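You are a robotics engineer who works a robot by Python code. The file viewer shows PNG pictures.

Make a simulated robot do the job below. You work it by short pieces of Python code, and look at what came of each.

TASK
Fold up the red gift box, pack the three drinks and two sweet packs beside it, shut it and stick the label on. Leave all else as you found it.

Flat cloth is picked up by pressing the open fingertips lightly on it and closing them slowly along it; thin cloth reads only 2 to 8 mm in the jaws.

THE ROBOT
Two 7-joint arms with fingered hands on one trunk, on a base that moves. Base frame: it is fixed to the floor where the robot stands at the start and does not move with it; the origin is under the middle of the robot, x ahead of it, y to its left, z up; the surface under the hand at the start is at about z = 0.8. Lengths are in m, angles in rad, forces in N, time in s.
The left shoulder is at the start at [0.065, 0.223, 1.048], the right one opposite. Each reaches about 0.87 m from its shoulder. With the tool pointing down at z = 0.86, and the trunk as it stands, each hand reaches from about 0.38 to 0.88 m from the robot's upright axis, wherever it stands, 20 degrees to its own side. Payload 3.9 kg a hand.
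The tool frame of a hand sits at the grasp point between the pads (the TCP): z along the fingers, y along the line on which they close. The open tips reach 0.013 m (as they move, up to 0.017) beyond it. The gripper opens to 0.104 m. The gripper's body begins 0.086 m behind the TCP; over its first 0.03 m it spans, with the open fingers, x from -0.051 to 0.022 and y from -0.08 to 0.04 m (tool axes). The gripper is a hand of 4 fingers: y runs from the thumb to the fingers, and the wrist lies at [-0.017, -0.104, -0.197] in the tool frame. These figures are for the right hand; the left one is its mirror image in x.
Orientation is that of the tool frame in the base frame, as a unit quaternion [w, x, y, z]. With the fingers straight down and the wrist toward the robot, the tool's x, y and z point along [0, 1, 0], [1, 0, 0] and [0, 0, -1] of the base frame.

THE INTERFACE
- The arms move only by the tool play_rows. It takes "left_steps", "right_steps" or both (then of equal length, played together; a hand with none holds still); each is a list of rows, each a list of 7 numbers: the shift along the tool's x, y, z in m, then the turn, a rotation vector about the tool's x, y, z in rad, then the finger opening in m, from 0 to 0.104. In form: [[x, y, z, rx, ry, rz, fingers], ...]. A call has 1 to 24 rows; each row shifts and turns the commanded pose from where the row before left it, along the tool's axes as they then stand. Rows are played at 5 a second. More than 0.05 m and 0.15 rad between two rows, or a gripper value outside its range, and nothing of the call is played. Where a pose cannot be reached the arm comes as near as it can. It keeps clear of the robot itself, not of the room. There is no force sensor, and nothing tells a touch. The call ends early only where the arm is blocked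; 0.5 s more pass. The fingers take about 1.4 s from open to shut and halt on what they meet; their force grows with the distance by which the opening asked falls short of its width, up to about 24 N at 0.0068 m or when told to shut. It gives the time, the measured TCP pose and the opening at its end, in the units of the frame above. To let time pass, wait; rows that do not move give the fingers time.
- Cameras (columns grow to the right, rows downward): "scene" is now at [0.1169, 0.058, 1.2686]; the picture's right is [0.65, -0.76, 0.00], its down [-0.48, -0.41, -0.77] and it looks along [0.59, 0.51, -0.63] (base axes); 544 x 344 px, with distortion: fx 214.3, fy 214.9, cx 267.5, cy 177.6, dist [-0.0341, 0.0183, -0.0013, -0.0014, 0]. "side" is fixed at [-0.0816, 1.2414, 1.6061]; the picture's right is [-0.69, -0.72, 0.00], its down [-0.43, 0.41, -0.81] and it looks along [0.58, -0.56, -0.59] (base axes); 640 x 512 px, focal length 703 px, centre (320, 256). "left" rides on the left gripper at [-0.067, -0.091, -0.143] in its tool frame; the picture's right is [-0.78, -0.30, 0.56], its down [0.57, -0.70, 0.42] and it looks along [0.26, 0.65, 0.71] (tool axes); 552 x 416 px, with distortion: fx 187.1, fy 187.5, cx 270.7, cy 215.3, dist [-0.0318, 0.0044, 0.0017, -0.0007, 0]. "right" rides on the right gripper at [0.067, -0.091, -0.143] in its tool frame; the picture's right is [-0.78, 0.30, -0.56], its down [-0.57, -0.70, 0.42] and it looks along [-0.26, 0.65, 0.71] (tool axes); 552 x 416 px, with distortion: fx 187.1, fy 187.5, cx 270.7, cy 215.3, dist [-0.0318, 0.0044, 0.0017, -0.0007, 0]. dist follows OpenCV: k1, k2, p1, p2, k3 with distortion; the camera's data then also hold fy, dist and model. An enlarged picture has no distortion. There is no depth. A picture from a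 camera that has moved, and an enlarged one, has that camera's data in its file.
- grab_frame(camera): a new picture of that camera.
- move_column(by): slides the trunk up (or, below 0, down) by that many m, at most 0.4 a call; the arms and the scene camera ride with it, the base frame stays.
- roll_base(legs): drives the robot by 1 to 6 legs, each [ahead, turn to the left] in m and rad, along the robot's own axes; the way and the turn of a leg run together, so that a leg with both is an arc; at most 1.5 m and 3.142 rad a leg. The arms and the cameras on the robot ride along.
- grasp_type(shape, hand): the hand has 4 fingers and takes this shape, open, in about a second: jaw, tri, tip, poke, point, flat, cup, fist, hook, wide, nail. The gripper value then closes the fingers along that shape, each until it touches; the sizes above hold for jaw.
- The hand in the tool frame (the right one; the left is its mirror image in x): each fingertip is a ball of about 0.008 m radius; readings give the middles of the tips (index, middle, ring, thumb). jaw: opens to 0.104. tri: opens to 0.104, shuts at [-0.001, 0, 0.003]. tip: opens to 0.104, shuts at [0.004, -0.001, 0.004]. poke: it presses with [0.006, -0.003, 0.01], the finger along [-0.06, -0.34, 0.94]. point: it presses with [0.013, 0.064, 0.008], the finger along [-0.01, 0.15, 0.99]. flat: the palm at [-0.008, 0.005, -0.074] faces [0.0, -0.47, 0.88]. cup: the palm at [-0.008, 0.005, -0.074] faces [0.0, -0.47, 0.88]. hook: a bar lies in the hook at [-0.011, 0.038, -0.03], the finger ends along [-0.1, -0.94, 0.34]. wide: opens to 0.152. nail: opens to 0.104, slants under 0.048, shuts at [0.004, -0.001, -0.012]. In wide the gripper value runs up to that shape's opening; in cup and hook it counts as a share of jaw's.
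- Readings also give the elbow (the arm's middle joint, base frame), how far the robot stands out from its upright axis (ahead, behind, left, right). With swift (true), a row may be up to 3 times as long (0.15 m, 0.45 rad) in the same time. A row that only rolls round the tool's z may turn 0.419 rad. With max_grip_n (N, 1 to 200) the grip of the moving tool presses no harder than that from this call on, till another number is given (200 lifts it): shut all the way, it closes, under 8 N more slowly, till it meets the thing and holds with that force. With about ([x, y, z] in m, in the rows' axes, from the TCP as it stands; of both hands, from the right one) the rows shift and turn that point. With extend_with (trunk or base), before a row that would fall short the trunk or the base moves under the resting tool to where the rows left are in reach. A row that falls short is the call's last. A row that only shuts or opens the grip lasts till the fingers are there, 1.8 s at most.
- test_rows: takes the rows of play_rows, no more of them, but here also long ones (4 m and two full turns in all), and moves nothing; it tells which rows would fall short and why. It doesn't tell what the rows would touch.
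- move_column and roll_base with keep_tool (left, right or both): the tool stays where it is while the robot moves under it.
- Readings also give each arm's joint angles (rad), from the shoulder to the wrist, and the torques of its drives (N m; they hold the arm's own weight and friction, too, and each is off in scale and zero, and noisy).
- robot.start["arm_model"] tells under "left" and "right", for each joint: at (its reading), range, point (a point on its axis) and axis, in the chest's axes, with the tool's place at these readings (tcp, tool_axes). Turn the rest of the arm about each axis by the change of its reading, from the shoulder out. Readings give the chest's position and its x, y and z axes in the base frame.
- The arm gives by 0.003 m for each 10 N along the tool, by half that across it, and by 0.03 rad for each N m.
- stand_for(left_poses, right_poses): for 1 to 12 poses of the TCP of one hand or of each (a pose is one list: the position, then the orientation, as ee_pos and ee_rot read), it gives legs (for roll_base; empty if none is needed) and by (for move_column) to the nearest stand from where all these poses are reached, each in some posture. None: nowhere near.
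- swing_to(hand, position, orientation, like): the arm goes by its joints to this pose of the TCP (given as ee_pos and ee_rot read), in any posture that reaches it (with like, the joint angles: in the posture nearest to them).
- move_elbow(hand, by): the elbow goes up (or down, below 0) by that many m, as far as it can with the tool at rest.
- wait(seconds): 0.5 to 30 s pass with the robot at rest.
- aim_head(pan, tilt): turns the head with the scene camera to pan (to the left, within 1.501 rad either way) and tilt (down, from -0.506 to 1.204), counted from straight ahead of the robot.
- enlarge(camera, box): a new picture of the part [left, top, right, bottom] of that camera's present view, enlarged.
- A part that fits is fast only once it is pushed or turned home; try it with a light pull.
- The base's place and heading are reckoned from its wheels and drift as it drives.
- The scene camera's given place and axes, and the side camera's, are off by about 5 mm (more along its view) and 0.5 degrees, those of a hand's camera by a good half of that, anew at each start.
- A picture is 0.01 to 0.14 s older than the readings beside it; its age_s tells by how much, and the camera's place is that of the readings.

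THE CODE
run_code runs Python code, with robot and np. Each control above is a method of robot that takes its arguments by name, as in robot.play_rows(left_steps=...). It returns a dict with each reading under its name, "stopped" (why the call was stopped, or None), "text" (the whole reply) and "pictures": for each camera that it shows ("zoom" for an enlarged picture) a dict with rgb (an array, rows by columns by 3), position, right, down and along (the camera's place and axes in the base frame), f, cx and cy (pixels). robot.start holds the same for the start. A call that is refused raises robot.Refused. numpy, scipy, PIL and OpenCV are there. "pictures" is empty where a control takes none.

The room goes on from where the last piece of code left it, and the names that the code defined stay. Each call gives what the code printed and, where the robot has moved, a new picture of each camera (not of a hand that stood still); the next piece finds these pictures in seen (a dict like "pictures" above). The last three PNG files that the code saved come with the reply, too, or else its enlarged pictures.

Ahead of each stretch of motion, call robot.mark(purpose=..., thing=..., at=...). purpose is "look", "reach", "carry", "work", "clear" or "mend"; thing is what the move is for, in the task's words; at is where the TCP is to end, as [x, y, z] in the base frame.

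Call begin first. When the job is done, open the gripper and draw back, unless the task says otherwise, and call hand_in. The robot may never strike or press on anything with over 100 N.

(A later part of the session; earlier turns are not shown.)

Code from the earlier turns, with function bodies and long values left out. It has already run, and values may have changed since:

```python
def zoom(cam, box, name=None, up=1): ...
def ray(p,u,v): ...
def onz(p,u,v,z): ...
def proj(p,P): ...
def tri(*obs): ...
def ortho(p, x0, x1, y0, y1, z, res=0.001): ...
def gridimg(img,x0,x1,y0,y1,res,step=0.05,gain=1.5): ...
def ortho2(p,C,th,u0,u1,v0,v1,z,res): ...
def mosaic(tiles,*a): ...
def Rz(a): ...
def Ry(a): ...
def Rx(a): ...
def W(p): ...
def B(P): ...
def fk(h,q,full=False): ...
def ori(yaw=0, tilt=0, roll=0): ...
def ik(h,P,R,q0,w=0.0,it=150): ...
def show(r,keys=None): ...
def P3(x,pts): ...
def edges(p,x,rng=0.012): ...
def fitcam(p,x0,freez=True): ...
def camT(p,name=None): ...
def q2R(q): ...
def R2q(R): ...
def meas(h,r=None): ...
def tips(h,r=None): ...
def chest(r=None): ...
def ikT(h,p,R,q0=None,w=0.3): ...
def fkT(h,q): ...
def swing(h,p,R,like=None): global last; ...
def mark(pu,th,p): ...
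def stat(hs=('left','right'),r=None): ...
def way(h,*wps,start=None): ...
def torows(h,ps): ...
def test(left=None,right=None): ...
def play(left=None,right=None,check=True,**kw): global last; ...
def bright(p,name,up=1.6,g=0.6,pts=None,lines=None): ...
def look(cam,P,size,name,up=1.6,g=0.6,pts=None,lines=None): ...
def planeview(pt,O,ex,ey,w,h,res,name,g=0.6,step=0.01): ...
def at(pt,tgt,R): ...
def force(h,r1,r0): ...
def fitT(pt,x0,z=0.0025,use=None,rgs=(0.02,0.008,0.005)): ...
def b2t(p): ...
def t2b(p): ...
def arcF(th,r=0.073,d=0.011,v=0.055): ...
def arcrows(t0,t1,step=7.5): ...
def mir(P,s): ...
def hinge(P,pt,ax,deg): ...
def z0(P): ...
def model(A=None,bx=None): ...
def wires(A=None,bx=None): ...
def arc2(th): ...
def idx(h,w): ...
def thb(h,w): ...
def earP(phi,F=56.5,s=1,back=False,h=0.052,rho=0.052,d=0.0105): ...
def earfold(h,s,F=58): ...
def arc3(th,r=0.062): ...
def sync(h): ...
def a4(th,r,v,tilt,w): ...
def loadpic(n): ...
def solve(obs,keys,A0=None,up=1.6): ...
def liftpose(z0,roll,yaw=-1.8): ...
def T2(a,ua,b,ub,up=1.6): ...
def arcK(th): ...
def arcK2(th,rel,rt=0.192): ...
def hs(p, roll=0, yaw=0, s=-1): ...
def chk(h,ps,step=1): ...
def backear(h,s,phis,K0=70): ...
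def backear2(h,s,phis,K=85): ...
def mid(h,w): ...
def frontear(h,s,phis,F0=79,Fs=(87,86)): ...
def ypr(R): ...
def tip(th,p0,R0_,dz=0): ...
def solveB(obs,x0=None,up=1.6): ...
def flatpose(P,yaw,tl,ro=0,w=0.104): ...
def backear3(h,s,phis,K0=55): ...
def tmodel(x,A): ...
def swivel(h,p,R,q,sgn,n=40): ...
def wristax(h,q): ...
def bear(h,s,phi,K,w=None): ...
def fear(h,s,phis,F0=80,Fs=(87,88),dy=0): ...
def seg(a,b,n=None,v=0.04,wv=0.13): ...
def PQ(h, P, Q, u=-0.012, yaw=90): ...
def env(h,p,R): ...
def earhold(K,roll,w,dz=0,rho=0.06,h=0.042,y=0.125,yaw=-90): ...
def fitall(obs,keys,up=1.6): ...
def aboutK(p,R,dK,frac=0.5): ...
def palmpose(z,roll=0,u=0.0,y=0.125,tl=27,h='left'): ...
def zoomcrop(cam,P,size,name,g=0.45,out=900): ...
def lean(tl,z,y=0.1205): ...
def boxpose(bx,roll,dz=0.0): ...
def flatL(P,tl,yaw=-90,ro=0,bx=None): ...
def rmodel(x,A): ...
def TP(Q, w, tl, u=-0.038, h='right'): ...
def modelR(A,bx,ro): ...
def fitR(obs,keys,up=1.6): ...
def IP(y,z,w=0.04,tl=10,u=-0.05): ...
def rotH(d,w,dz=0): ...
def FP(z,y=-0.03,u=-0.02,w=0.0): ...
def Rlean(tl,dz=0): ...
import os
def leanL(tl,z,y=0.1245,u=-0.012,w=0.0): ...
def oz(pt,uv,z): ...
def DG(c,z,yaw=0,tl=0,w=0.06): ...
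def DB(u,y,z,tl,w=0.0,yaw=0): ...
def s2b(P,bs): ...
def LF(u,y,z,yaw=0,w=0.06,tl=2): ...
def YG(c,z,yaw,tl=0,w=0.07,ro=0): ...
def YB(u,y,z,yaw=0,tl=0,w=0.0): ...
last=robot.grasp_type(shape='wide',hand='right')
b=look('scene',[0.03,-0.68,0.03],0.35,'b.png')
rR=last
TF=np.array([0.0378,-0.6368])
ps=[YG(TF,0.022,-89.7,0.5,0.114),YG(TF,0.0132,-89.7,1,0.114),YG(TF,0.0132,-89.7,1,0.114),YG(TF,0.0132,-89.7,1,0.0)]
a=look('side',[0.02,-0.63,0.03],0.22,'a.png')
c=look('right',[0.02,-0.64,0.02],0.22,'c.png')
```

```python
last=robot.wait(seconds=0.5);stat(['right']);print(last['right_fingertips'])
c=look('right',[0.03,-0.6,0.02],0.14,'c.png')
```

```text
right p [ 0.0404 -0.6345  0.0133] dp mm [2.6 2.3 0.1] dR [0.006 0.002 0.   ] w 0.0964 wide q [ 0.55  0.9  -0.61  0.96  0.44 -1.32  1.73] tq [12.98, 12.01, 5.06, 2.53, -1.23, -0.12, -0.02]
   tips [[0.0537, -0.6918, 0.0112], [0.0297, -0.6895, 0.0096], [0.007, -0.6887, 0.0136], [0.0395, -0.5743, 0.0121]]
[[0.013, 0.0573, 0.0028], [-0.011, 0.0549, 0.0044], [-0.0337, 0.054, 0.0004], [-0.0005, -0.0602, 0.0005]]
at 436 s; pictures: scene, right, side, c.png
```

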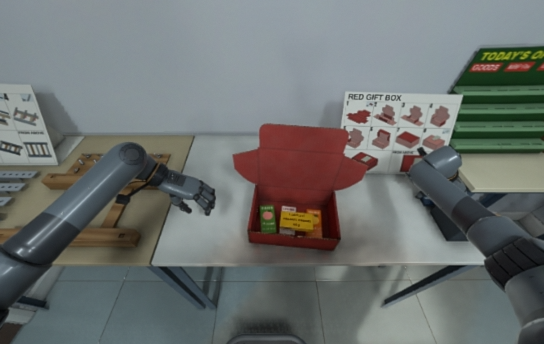

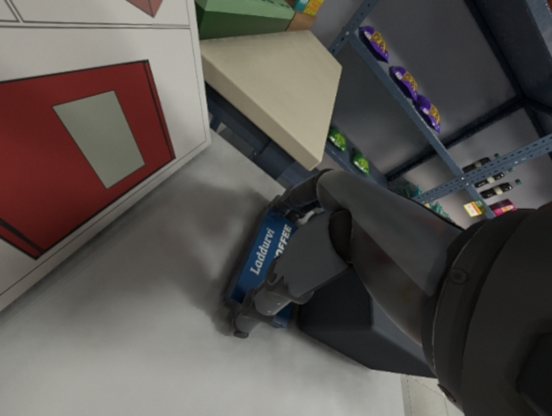

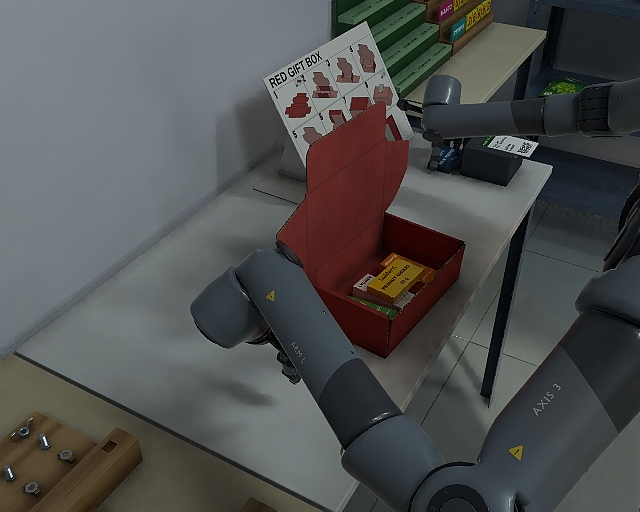

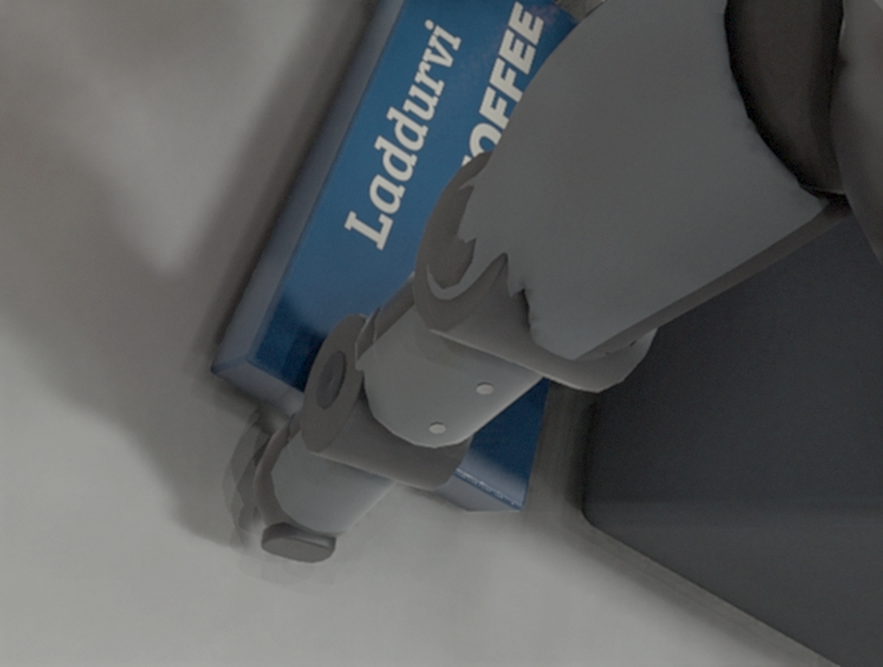

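```python
ps0=way('right',YG(TF+[0.001,0.001],0.025,-89.7,1,0),YG(TF+[0.002,0.012],0.05,-89.7,1,0))
ps=way('right',YG([0.038,-0.57],0.085,-89,1,0),YG([0.01,-0.51],0.105,-88,1,0),YG([-0.06,-0.475],0.116,-88,1,0),YB(-0.024,-0.29,0.12,-84,1),YB(-0.02,-0.13,0.122,-85,1),YB(-0.016,-0.055,0.118,-86,1),YB(-0.014,-0.022,0.1,-86,1),YB(-0.013,-0.014,0.078,-86,1),start=ps0[-1])
chk('right',ps0+ps,2)
for p,R,w in ps[::2]:print('cam',np.round(t2b(p+R@[0.085,-0.095,-0.143]),3),'wrist',np.round(t2b(p+R@[-0.017,-0.104,-0.197]),3))
test(right=ps0+ps)
mark('carry','milk toffee sweet pack',YB(-0.013,-0.014,0.059,-86)[0])
play(right=ps0);stat(['right'])
c=look('right',[0.03,-0.62,0.04],0.2,'c.png')
```

```text
[ 0.039 -0.636  0.025] 0.0 [ 0.53  0.91 -0.59  1.    0.43 -1.35  1.73] 0.0 elb [-0.31 -0.45  0.29] wr [ 0.021 -0.528  0.22 ] ring [ 0.006 -0.644  0.025] th [ 0.039 -0.627  0.022]
[ 0.039 -0.597  0.068] 0.0 [ 0.49  0.97 -0.54  1.24  0.44 -1.52  1.77] 0.0 elb [-0.33 -0.46  0.29] wr [ 0.021 -0.49   0.262] ring [ 0.006 -0.606  0.068] th [ 0.039 -0.588  0.065]
[ 0.024 -0.54   0.095] 0.0 [ 0.44  1.04 -0.56  1.52  0.49 -1.69  1.89] 0.0 elb [-0.34 -0.48  0.3 ] wr [ 0.004 -0.433  0.29 ] ring [-0.009 -0.549  0.095] th [ 0.024 -0.531  0.092]
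[-0.025 -0.492  0.11 ] 0.0 [ 0.36  1.22 -0.61  1.86  0.63 -1.77  2.1 ] 0.0 elb [-0.37 -0.5   0.33] wr [-0.046 -0.385  0.305] ring [-0.058 -0.502  0.111] th [-0.025 -0.484  0.108]
[-0.079 -0.446  0.117] 0.0 [ 0.35  1.4  -0.73  2.14  0.76 -1.8   2.35] 0.0 elb [-0.39 -0.52  0.38] wr [-0.098 -0.339  0.312] ring [-0.112 -0.455  0.117] th [-0.079 -0.438  0.115]
[-0.116 -0.389  0.12 ] 0.0 [ 0.48  1.44 -0.9   2.33  0.85 -1.89  2.59] 0.0 elb [-0.38 -0.52  0.39] wr [-0.133 -0.282  0.315] ring [-0.149 -0.397  0.12 ] th [-0.116 -0.38   0.117]
[-0.108 -0.326  0.121] 0.0 [ 0.8   1.32 -1.19  2.33  0.97 -1.96  2.78] 0.0 elb [-0.32 -0.5   0.39] wr [-0.124 -0.218  0.316] ring [-0.141 -0.334  0.121] th [-0.108 -0.317  0.118]
[-0.099 -0.263  0.122] 0.0 [ 1.15  1.17 -1.48  2.29  1.16 -1.93  2.98] 0.0 elb [-0.26 -0.46  0.42] wr [-0.114 -0.154  0.316] ring [-0.133 -0.27   0.122] th [-0.099 -0.254  0.119]
[-0.089 -0.194  0.12 ] 0.0 [ 1.15  0.93 -1.42  2.16  1.22 -2.01  3.  ] 0.0273 elb [-0.22 -0.41  0.39] wr [-0.103 -0.085  0.315] ring [-0.122 -0.201  0.12 ] th [-0.089 -0.185  0.117]
[-0.078 -0.124  0.1  ] 0.0 [ 1.18  0.68 -1.43  1.97  1.24 -2.01  3.  ] 0.0492 elb [-0.19 -0.35  0.36] wr [-0.091 -0.016  0.295] ring [-0.111 -0.131  0.1  ] th [-0.077 -0.115  0.097]
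[-0.076 -0.116  0.078] 0.0 [ 1.11  0.62 -1.42  1.9   1.16 -2.01  3.  ] 0.0442 elb [-0.19 -0.34  0.34] wr [-0.089 -0.008  0.273] ring [-0.109 -0.123  0.078] th [-0.075 -0.107  0.075]
cam [ 0.226 -0.373  0.209] wrist [ 0.123 -0.375  0.263]
cam [ 0.203 -0.317  0.236] wrist [ 0.101 -0.32   0.29 ]
cam [ 0.148 -0.274  0.252] wrist [ 0.046 -0.279  0.306]
cam [ 0.091 -0.235  0.259] wrist [-0.011 -0.238  0.312]
cam [ 0.05  -0.184  0.261] wrist [-0.052 -0.185  0.315]
cam [ 0.053 -0.121  0.262] wrist [-0.05  -0.121  0.316]
cam [ 0.055 -0.057  0.263] wrist [-0.047 -0.057  0.317]
cam [0.059 0.011 0.261] wrist [-0.043  0.013  0.315]
cam [0.064 0.081 0.241] wrist [-0.038  0.084  0.295]
right right hand would fall short: row 17, 18, 19 (row 17: joint 6, 7 at its end (1 is at the shoulder); short by 0.037 m and 0.017 rad; another posture of the arm reaches the last pose; with extend_with the robot looks for a place from which the rows are in reach)
right fingertips at the last pose, as now bent (base frame): [[0.548, 0.432, 0.875], [0.525, 0.428, 0.874], [0.503, 0.424, 0.878], [0.507, 0.543, 0.875]]
right p [ 0.0392 -0.6217  0.0499] dp mm [-0.6  3.1 -0.1] dR [0.004 0.002 0.002] w 0.1005 wide q [ 0.52  0.95 -0.56  1.11  0.44 -1.43  1.73] tq [15.3, 11.99, 7.17, 3.09, -1.29, -0.18, -0.1]
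   tips [[0.0526, -0.679, 0.0479], [0.0286, -0.6768, 0.0463], [0.0055, -0.6771, 0.0508], [0.0383, -0.5615, 0.0486]]
at 437 s; pictures: scene, right, side, c.png
```

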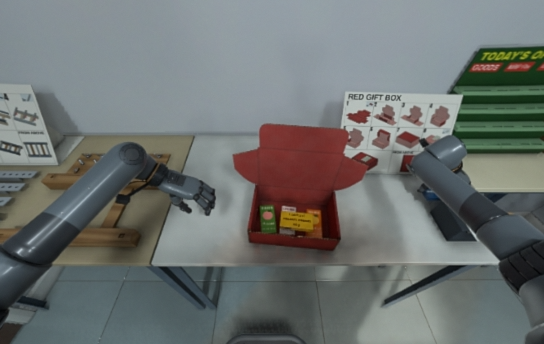

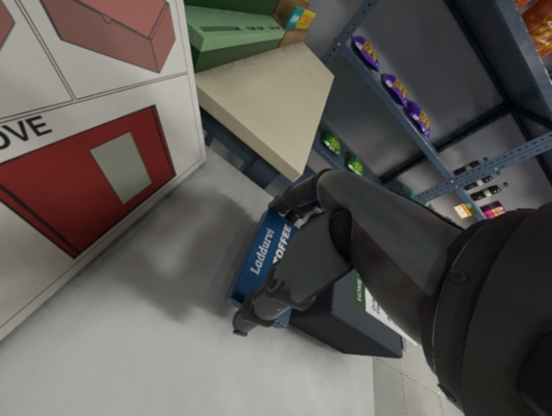

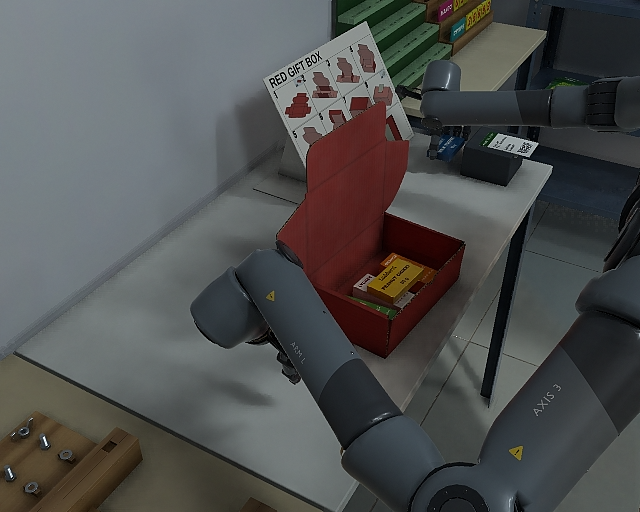

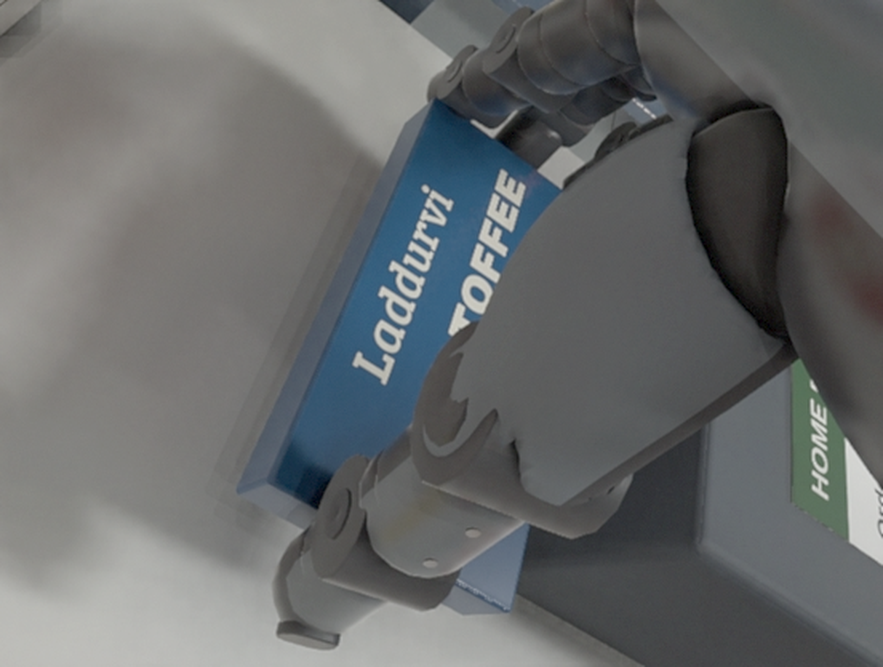

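```python
ps=way('right',YG([0.038,-0.575],0.082,-80,1,0),YG([0.02,-0.52],0.1,-52,0,0),YG([-0.015,-0.485],0.108,-20,0,0),YG([-0.055,-0.45],0.113,12,0,0),YG([-0.092,-0.39],0.118,44,0,0),YG([-0.108,-0.305],0.121,70,0,0),DB(-0.024,-0.11,0.122,1,yaw=-2),DB(-0.021,-0.05,0.117,1),DB(-0.02,-0.02,0.1,1),DB(-0.02,-0.013,0.078,1))
print(len(ps));chk('right',ps,3)
for p,R,w in ps[::3]:print('cam',np.round(t2b(p+R@[0.085,-0.095,-0.143]),3),'idx',np.round(t2b(p+R@[0.025,0.075,-0.035]),3),'ring',np.round(t2b(p+R@[-0.051,0.075,-0.035]),3))
test(right=ps)
```

```text
32
[ 0.039 -0.6    0.066] 0.0 [ 0.46  1.   -0.54  1.27  0.45 -1.47  1.72] 0.0 elb [-0.34 -0.47  0.29] wr [ 0.012 -0.494  0.261] ring [ 0.007 -0.611  0.066] th [ 0.038 -0.591  0.063]
[ 0.029 -0.548  0.091] 0.0 [ 0.33  1.17 -0.54  1.62  0.53 -1.39  1.62] 0.0 elb [-0.38 -0.5   0.32] wr [-0.029 -0.457  0.287] ring [ 0.002 -0.568  0.091] th [ 0.025 -0.539  0.088]
[ 0.013 -0.513  0.102] 0.0 [ 0.2   1.35 -0.53  1.83  0.6  -1.16  1.45] 0.0 elb [-0.41 -0.52  0.36] wr [-0.072 -0.45   0.298] ring [-0.005 -0.542  0.102] th [ 0.007 -0.507  0.099]
[-0.008 -0.492  0.106] 0.0 [ 0.04  1.52 -0.47  1.95  0.69 -0.88  1.26] 0.0 elb [-0.44 -0.53  0.4 ] wr [-0.109 -0.461  0.303] ring [-0.016 -0.525  0.106] th [-0.016 -0.488  0.104]
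[-0.031 -0.471  0.11 ] 0.0 [-0.09  1.71 -0.45  2.03  0.81 -0.56  1.04] 0.0 elb [-0.45 -0.53  0.45] wr [-0.137 -0.475  0.307] ring [-0.027 -0.505  0.11 ] th [-0.04  -0.47   0.108]
[-0.055 -0.45   0.113] 0.0 [-0.06  1.89 -0.54  2.09  1.12 -0.29  0.6 ] 0.0 elb [-0.45 -0.52  0.5 ] wr [-0.154 -0.488  0.31 ] ring [-0.04  -0.481  0.113] th [-0.064 -0.452  0.11 ]
[-0.077 -0.414  0.116] 0.0 [ 0.05  1.93 -0.56  2.14  1.81 -0.32 -0.24] 0.0 elb [-0.44 -0.52  0.52] wr [-0.158 -0.483  0.313] ring [-0.053 -0.438  0.116] th [-0.085 -0.419  0.113]
[-0.096 -0.369  0.119] 0.0 [ 0.08  1.87 -0.49  2.15  2.09 -0.51 -0.73] 0.0 elb [-0.44 -0.52  0.5 ] wr [-0.149 -0.46   0.315] ring [-0.065 -0.384  0.119] th [-0.102 -0.376  0.116]
[-0.108 -0.305  0.121] 0.0 [ 0.06  1.62 -0.33  2.19  1.92 -0.81 -0.82] 0.0 elb [-0.44 -0.53  0.43] wr [-0.128 -0.409  0.318] ring [-0.074 -0.309  0.121] th [-0.111 -0.313  0.118]
[-0.097 -0.21   0.122] 0.0 [ 0.3   1.29 -0.49  2.21  1.67 -1.04 -0.71] 0.0 elb [-0.39 -0.51  0.35] wr [-0.096 -0.32   0.317] ring [-0.063 -0.207  0.122] th [-0.098 -0.219  0.119]
[-0.083 -0.121  0.1  ] 0.0 [ 0.49  1.04 -0.73  2.15  1.42 -1.06 -0.53] 0.0 elb [-0.33 -0.47  0.3 ] wr [-0.078 -0.231  0.295] ring [-0.05  -0.117  0.1  ] th [-0.084 -0.13   0.097]
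[-0.083 -0.114  0.078] 0.0 [ 0.49  1.01 -0.78  2.12  1.37 -1.03 -0.55] 0.0 elb [-0.33 -0.47  0.29] wr [-0.078 -0.224  0.273] ring [-0.049 -0.11   0.078] th [-0.084 -0.123  0.075]
cam [ 0.217 -0.37   0.207] idx [ 0.192 -0.551  0.102] ring [ 0.118 -0.565  0.102]
cam [ 0.163 -0.305  0.233] idx [ 0.197 -0.483  0.127] ring [ 0.131 -0.522  0.127]
cam [ 0.099 -0.273  0.245] idx [ 0.192 -0.427  0.137] ring [ 0.144 -0.486  0.137]
cam [ 0.035 -0.268  0.249] idx [ 0.174 -0.383  0.141] ring [ 0.148 -0.454  0.141]
cam [-0.024 -0.275  0.253] idx [ 0.145 -0.338  0.145] ring [ 0.144 -0.414  0.145]
cam [-0.073 -0.292  0.256] idx [ 0.107 -0.296  0.148] ring [ 0.131 -0.369  0.148]
cam [-0.109 -0.3    0.259] idx [ 0.062 -0.245  0.151] ring [ 0.108 -0.305  0.151]
cam [-0.129 -0.3    0.262] idx [ 0.014 -0.191  0.154] ring [ 0.078 -0.233  0.154]
cam [-0.13  -0.277  0.264] idx [-0.031 -0.126  0.156] ring [ 0.043 -0.144  0.156]
cam [-0.112 -0.204  0.263] idx [-0.046 -0.035  0.158] ring [ 0.03  -0.037  0.158]
cam [-0.105 -0.117  0.241] idx [-0.045  0.054  0.136] ring [0.031 0.054 0.136]
right every row is in reach
right fingertips at the last pose, as now bent (base frame): [[0.493, 0.538, 0.875], [0.516, 0.54, 0.874], [0.538, 0.545, 0.878], [0.526, 0.425, 0.875]]
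at 437 s; pictures: scene, side
```

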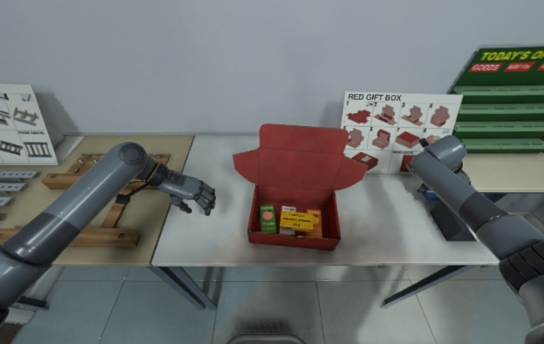

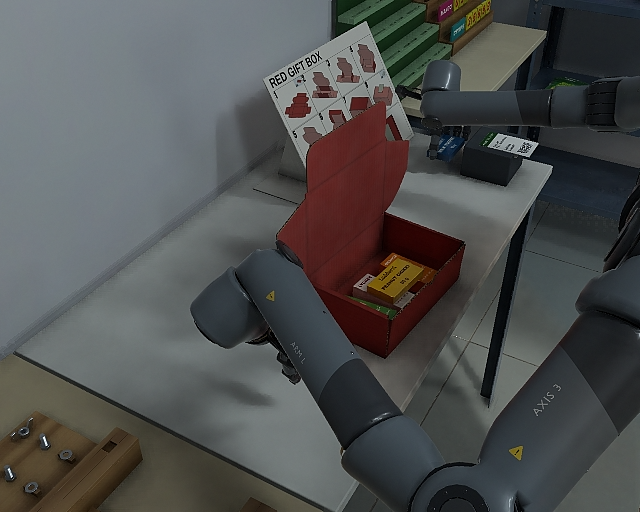

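```python
ps=way('right',YG([0.038,-0.575],0.082,-79,0,0),YG([0.02,-0.52],0.098,-49,-3,0),YG([-0.015,-0.482],0.106,-15,-7,0),YG([-0.058,-0.447],0.112,19,-8,0),YG([-0.1,-0.39],0.118,52,-6,0),YG([-0.116,-0.305],0.121,76,-2,0),DB(-0.026,-0.11,0.122,1),DB(-0.021,-0.05,0.117,1),DB(-0.02,-0.02,0.1,1),DB(-0.02,-0.013,0.078,1))
print(len(ps))
for p,R,w in ps[14:24]:print('ring',np.round(t2b(p+R@[-0.051,0.075,-0.035]),3))
mark('carry','milk toffee sweet pack',DB(-0.02,-0.012,0.059,1)[0])
play(right=ps);stat(['right']);rR=last
b=look('scene',b2t([0,0.0,0.04]),0.38,'b.png')
a=look('side',b2t([0,0,0.05]),0.3,'a.png')
```

```text
33
ring [ 0.147 -0.387  0.134]
ring [ 0.141 -0.37   0.135]
ring [ 0.134 -0.353  0.136]
ring [ 0.125 -0.332  0.138]
ring [ 0.115 -0.311  0.14 ]
ring [ 0.103 -0.29   0.141]
ring [ 0.091 -0.269  0.143]
ring [ 0.077 -0.249  0.145]
ring [ 0.066 -0.22   0.147]
ring [ 0.054 -0.192  0.149]
right p [-0.0844 -0.1146  0.0787] dp mm [-1.7 -0.1  0.7] dR [ 0.005 -0.001 -0.001] w 0.0934 wide q [ 0.44  0.96 -0.72  2.12  1.35 -1.07 -0.56] tq [11.75, 5.43, 7.84, 5.05, -0.3, 0.79, -0.1]
   tips [[-0.0898, -0.057, 0.0768], [-0.0676, -0.0594, 0.076], [-0.0449, -0.0636, 0.0783], [-0.0904, -0.1724, 0.0753]]
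at 444 s; pictures: scene, right, side, b.png, a.png
```

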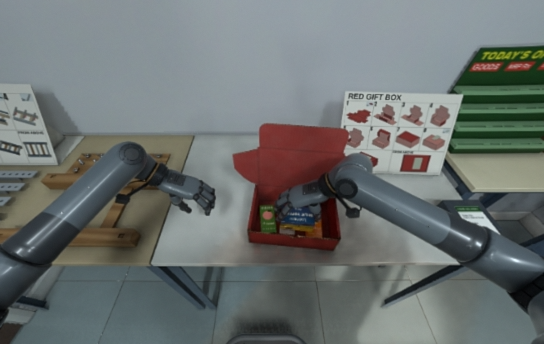

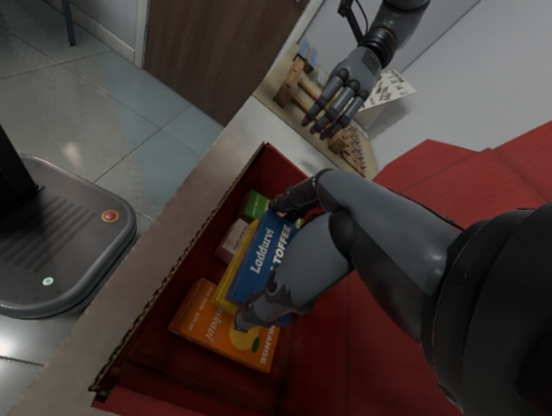

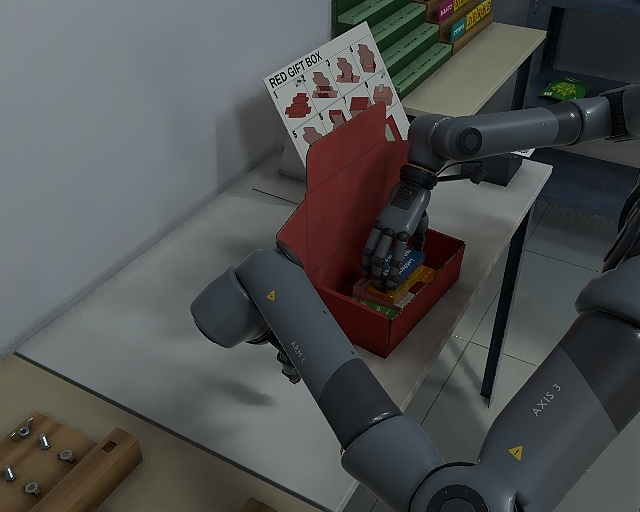

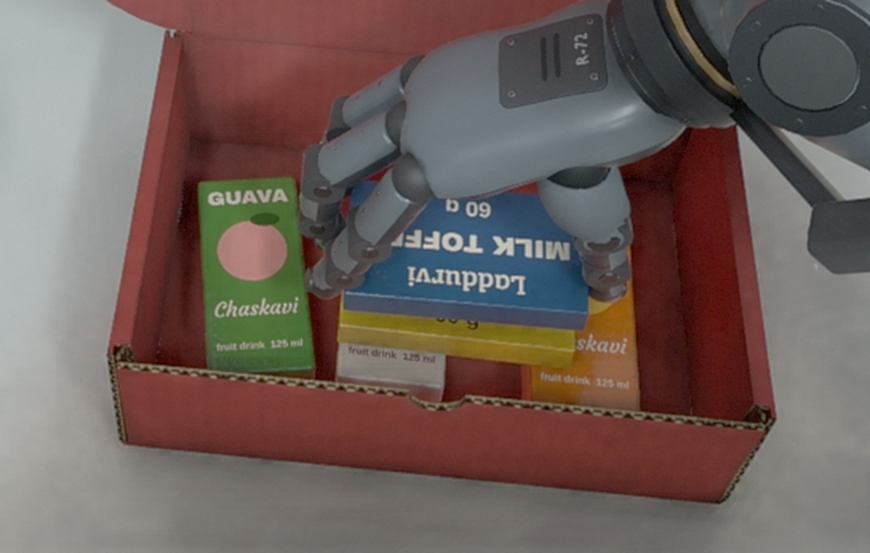

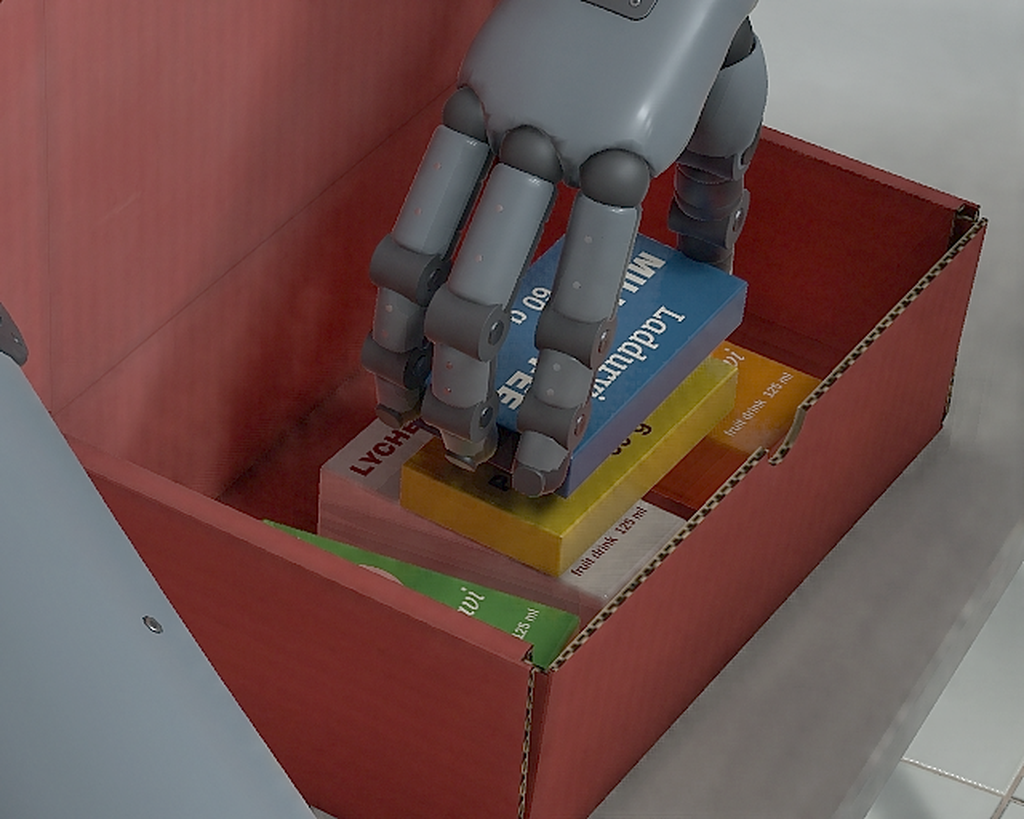

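```python
import inspect
stat()
look('side',b2t([0,0,0.08]),0.45,'a.png',lines=None)
look('scene',b2t([0,0,0.06]),0.4,'b.png')
f=camT(robot.grab_frame(camera='right')['pictures']['right']); bright(f,'c.png',1.6,0.6,None,None)
```

```text
left p [-0.0688  0.1769  0.0962] dp mm [-0.7 -1.2  1.5] dR [-0.001  0.002 -0.005] w 0.0424 jaw q [ 0.26  0.92 -0.29  1.92  1.68 -1.4  -1.09] tq [11.75, 6.66, 7.19, 4.63, 0.17, 0.39, 0.04]
   tips [[-0.0798, 0.1486, 0.0956], [-0.0602, 0.1464, 0.0966], [-0.0389, 0.1449, 0.1004], [-0.0671, 0.2064, 0.0886]]
right p [-0.0844 -0.1146  0.0787] dp mm [-1.7 -0.1  0.7] dR [ 0.005 -0.001 -0.001] w 0.0934 wide q [ 0.44  0.96 -0.72  2.12  1.35 -1.07 -0.56] tq [11.75, 5.43, 7.84, 5.05, -0.3, 0.79, -0.1]
   tips [[-0.0898, -0.057, 0.0768], [-0.0676, -0.0594, 0.076], [-0.0449, -0.0636, 0.0783], [-0.0904, -0.1724, 0.0753]]
at 444 s; pictures: a.png, b.png, c.png
```

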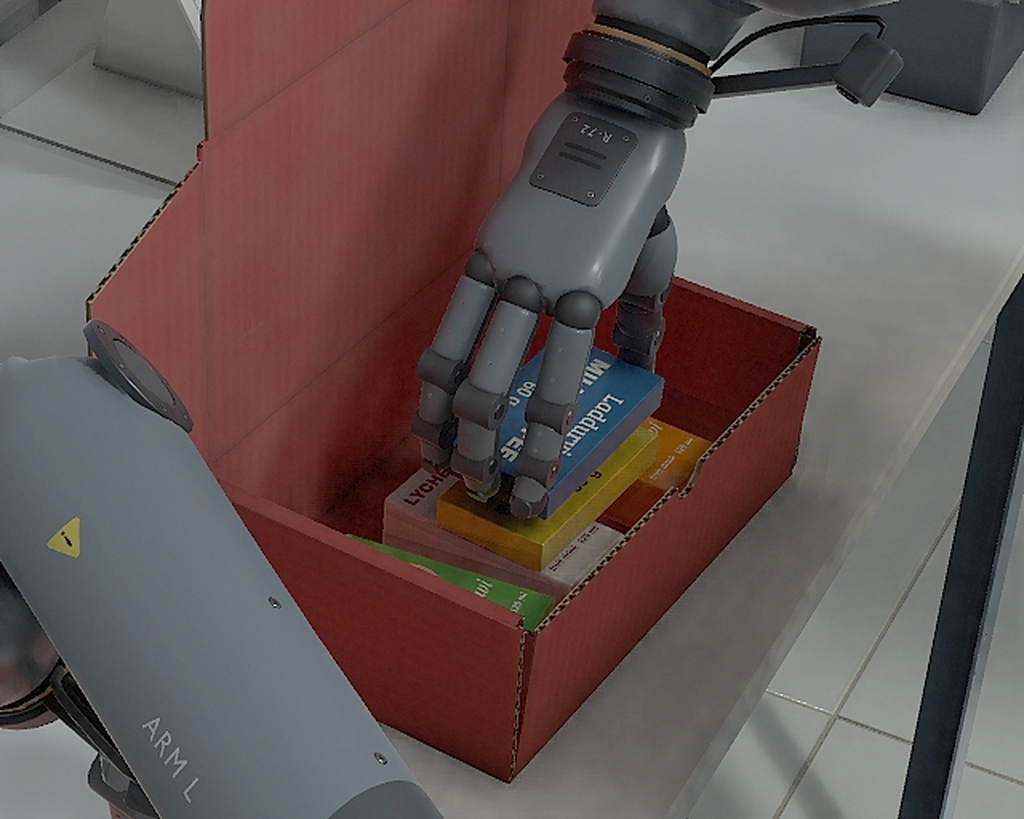

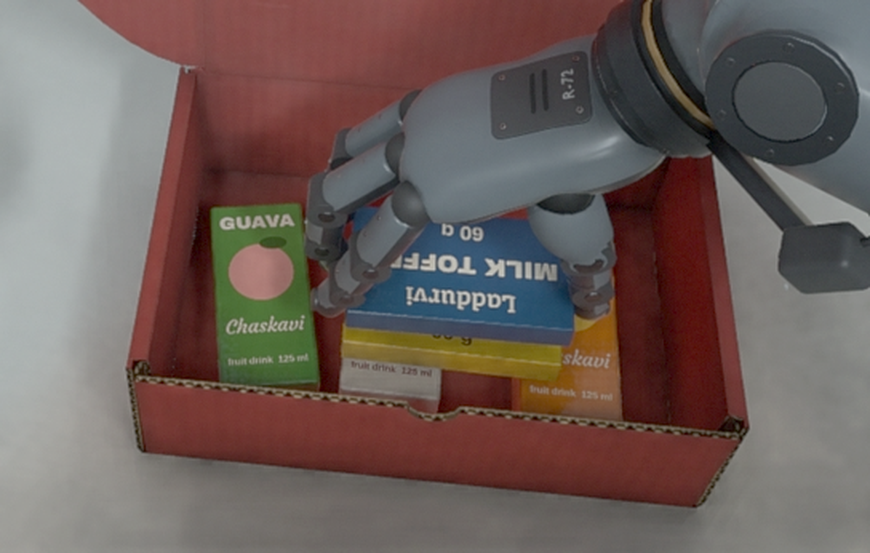

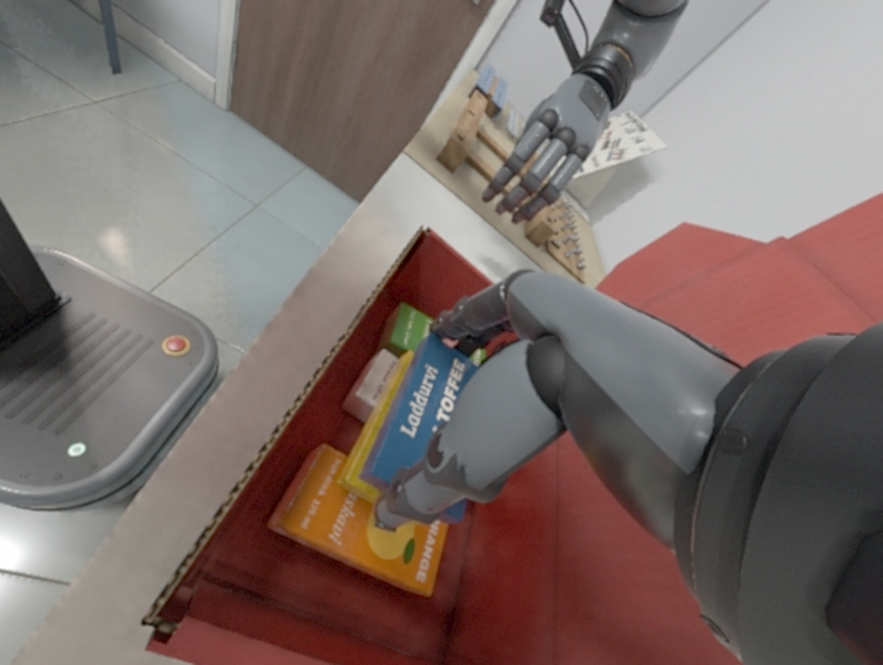

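```python
mark('carry','milk toffee sweet pack',b2t([-0.019,-0.013,0.0585]))
r0=last
play(right=way('right',DB(-0.019,-0.013,0.0585,1)+(3,)))
stat(['right']);print(force('right',last,r0))
look('side',b2t([0,0,0.05]),0.3,'a.png',lines=None)
```

```text
right p [-0.0812 -0.114   0.061 ] dp mm [0.4 0.6 2.5] dR [ 0.01  -0.004 -0.001] w 0.0931 wide q [ 0.43  0.95 -0.74  2.08  1.33 -1.04 -0.59] tq [8.88, 5.49, 5.18, 3.58, -0.37, -0.11, -0.14]
   tips [[-0.0867, -0.0564, 0.0593], [-0.0645, -0.0605, 0.0591], [-0.0417, -0.063, 0.061], [-0.0879, -0.1717, 0.0587]]
[1.  0.4 6.8]
at 446 s; pictures: scene, right, side, a.png
```

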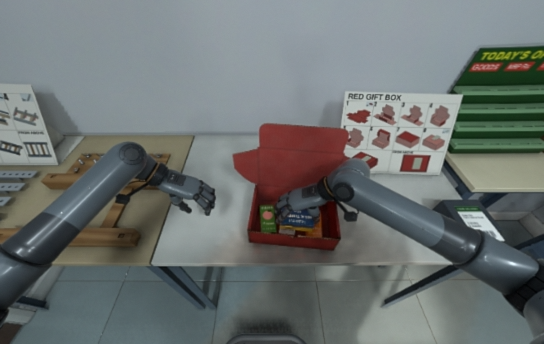

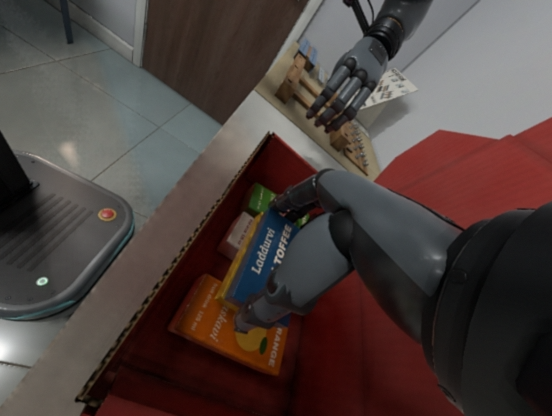

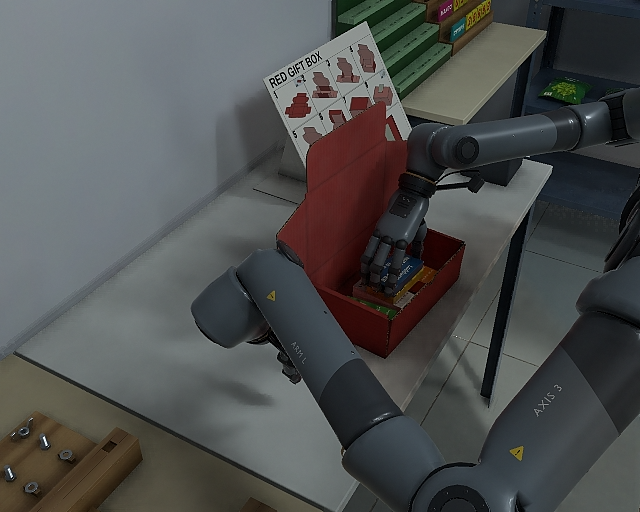

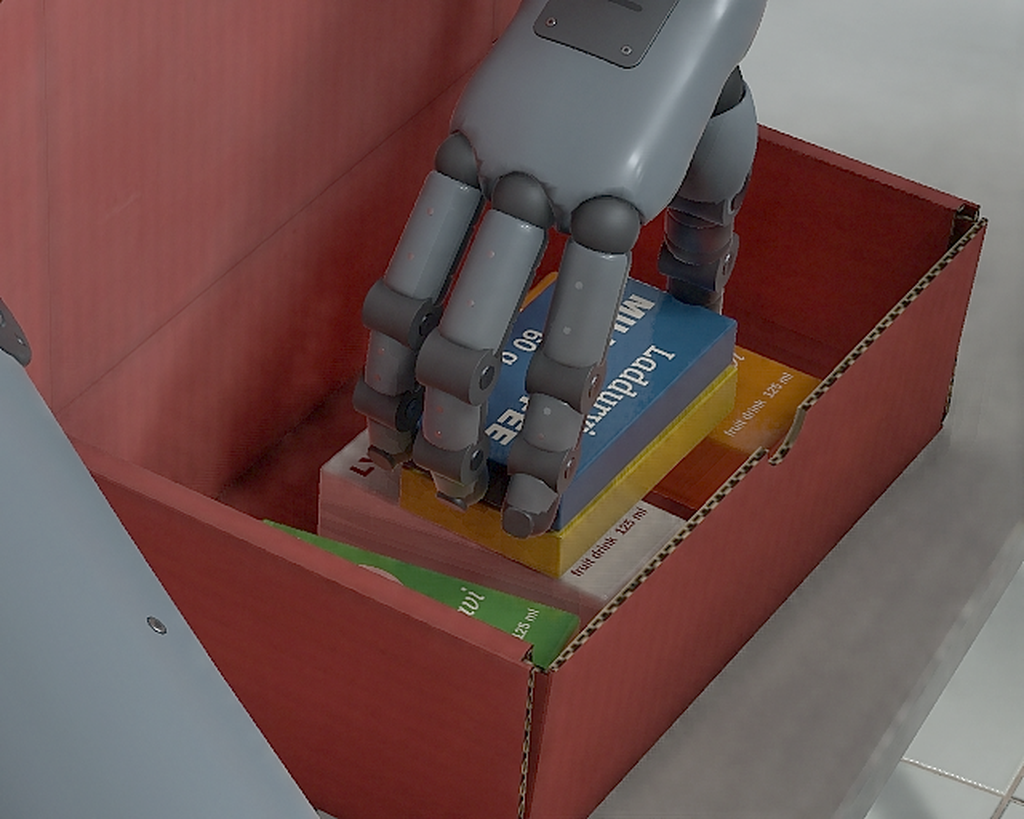

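```python
am=robot.start['arm_model']
for h in am: print(h,[j['range'] for j in am[h]['joints']] if 'joints' in am[h] else am[h])
p=zoom('scene',[335,85,470,180]);bright(p,'a.png',1.8,0.8,None,None)
```

```text
left {'at': [-0.25918, 0.84299, 0.93934, 2.31134, 1.24372, -1.78826, 0.06702], 'range': [[-1.15192, 2.96706], [-0.40143, 2.56563], [-2.56563, 2.56563], [0.03491, 2.51327], [-2.86234, 2.86234], [-2.00713, 2.00713], [-3.00197, 3.00197]], 'point': [[0.0699, 0.1534, 0.0001], [0.0646, 0.2227, 0.0008], [0.0456, 0.2867, -0.0546], [0.0214, 0.4536, -0.1704], [0.1008, 0.4744, -0.0927], [0.2544, 0.5206, 0.0856], [0.2875, 0.5206, 0.0417]], 'axis': [[0.0, -0.9553, -0.2957], [0.9667, 0.0758, -0.2446], [0.2193, -0.7383, 0.6378], [0.7021, -0.3345, -0.6286], [-0.648, 0.0659, -0.7588], [-0.0541, -0.9977, -0.0404], [-0.6021, 0.0003, 0.7984]], 'slides': [False, False, False, False, False, False, False], 'tcp': [0.3589, 0.5037, -0.1109], 'tool_axes': [[0.0006, 1.0, 0.0001], [1.0, -0.0006, 0.0003], [0.0003, 0.0001, -1.0]]}
right {'at': [1.70868, 0.59044, -1.20183, 1.62351, -1.98723, 1.55212, -1.76453], 'range': [[-1.15192, 2.96706], [-0.40143, 2.56563], [-2.56563, 2.56563], [0.03491, 2.51327], [-2.86234, 2.86234], [-2.00713, 2.00713], [-3.00197, 3.00197]], 'point': [[0.0699, -0.1537, 0.0001], [0.0902, -0.2163, 0.0224], [0.1725, -0.2367, 0.0406], [0.371, -0.2553, 0.0866], [0.4176, -0.1537, 0.1041], [0.4075, 0.0855, 0.0912], [0.4406, 0.0855, 0.0473]], 'axis': [[0.0, -0.9554, 0.2954], [0.1376, -0.2925, -0.9463], [0.949, -0.2347, 0.2106], [-0.2307, -0.0614, 0.9711], [0.1647, 0.9811, 0.1012], [-0.7837, 0.1925, -0.5906], [0.6019, 0.0003, -0.7986]], 'slides': [False, False, False, False, False, False, False], 'tcp': [0.512, 0.1024, -0.1054], 'tool_axes': [[-0.0002, 1.0, 0.0002], [1.0, 0.0002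, 0.0001], [0.0001, 0.0002, -1.0]]}
at 446 s; pictures: a.png
```

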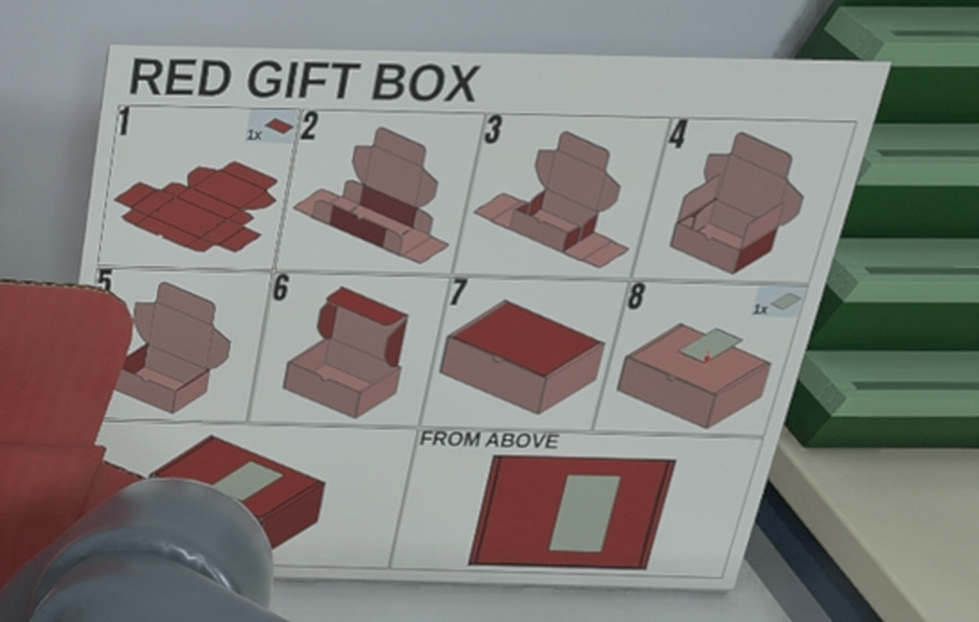

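```python
p=zoom('scene',[385,135,445,173]);pb=bright(p,'a.png',1.8,0.8,None,None)
p=zoom('scene',[405,115,460,150]);pb2=bright(p,'b.png',1.8,0.8,None,None)
p=zoom('scene',[340,135,400,173]);pb3=bright(p,'c.png',1.8,0.8,None,None)
```

```text
at 446 s; pictures: a.png, b.png, c.png
```

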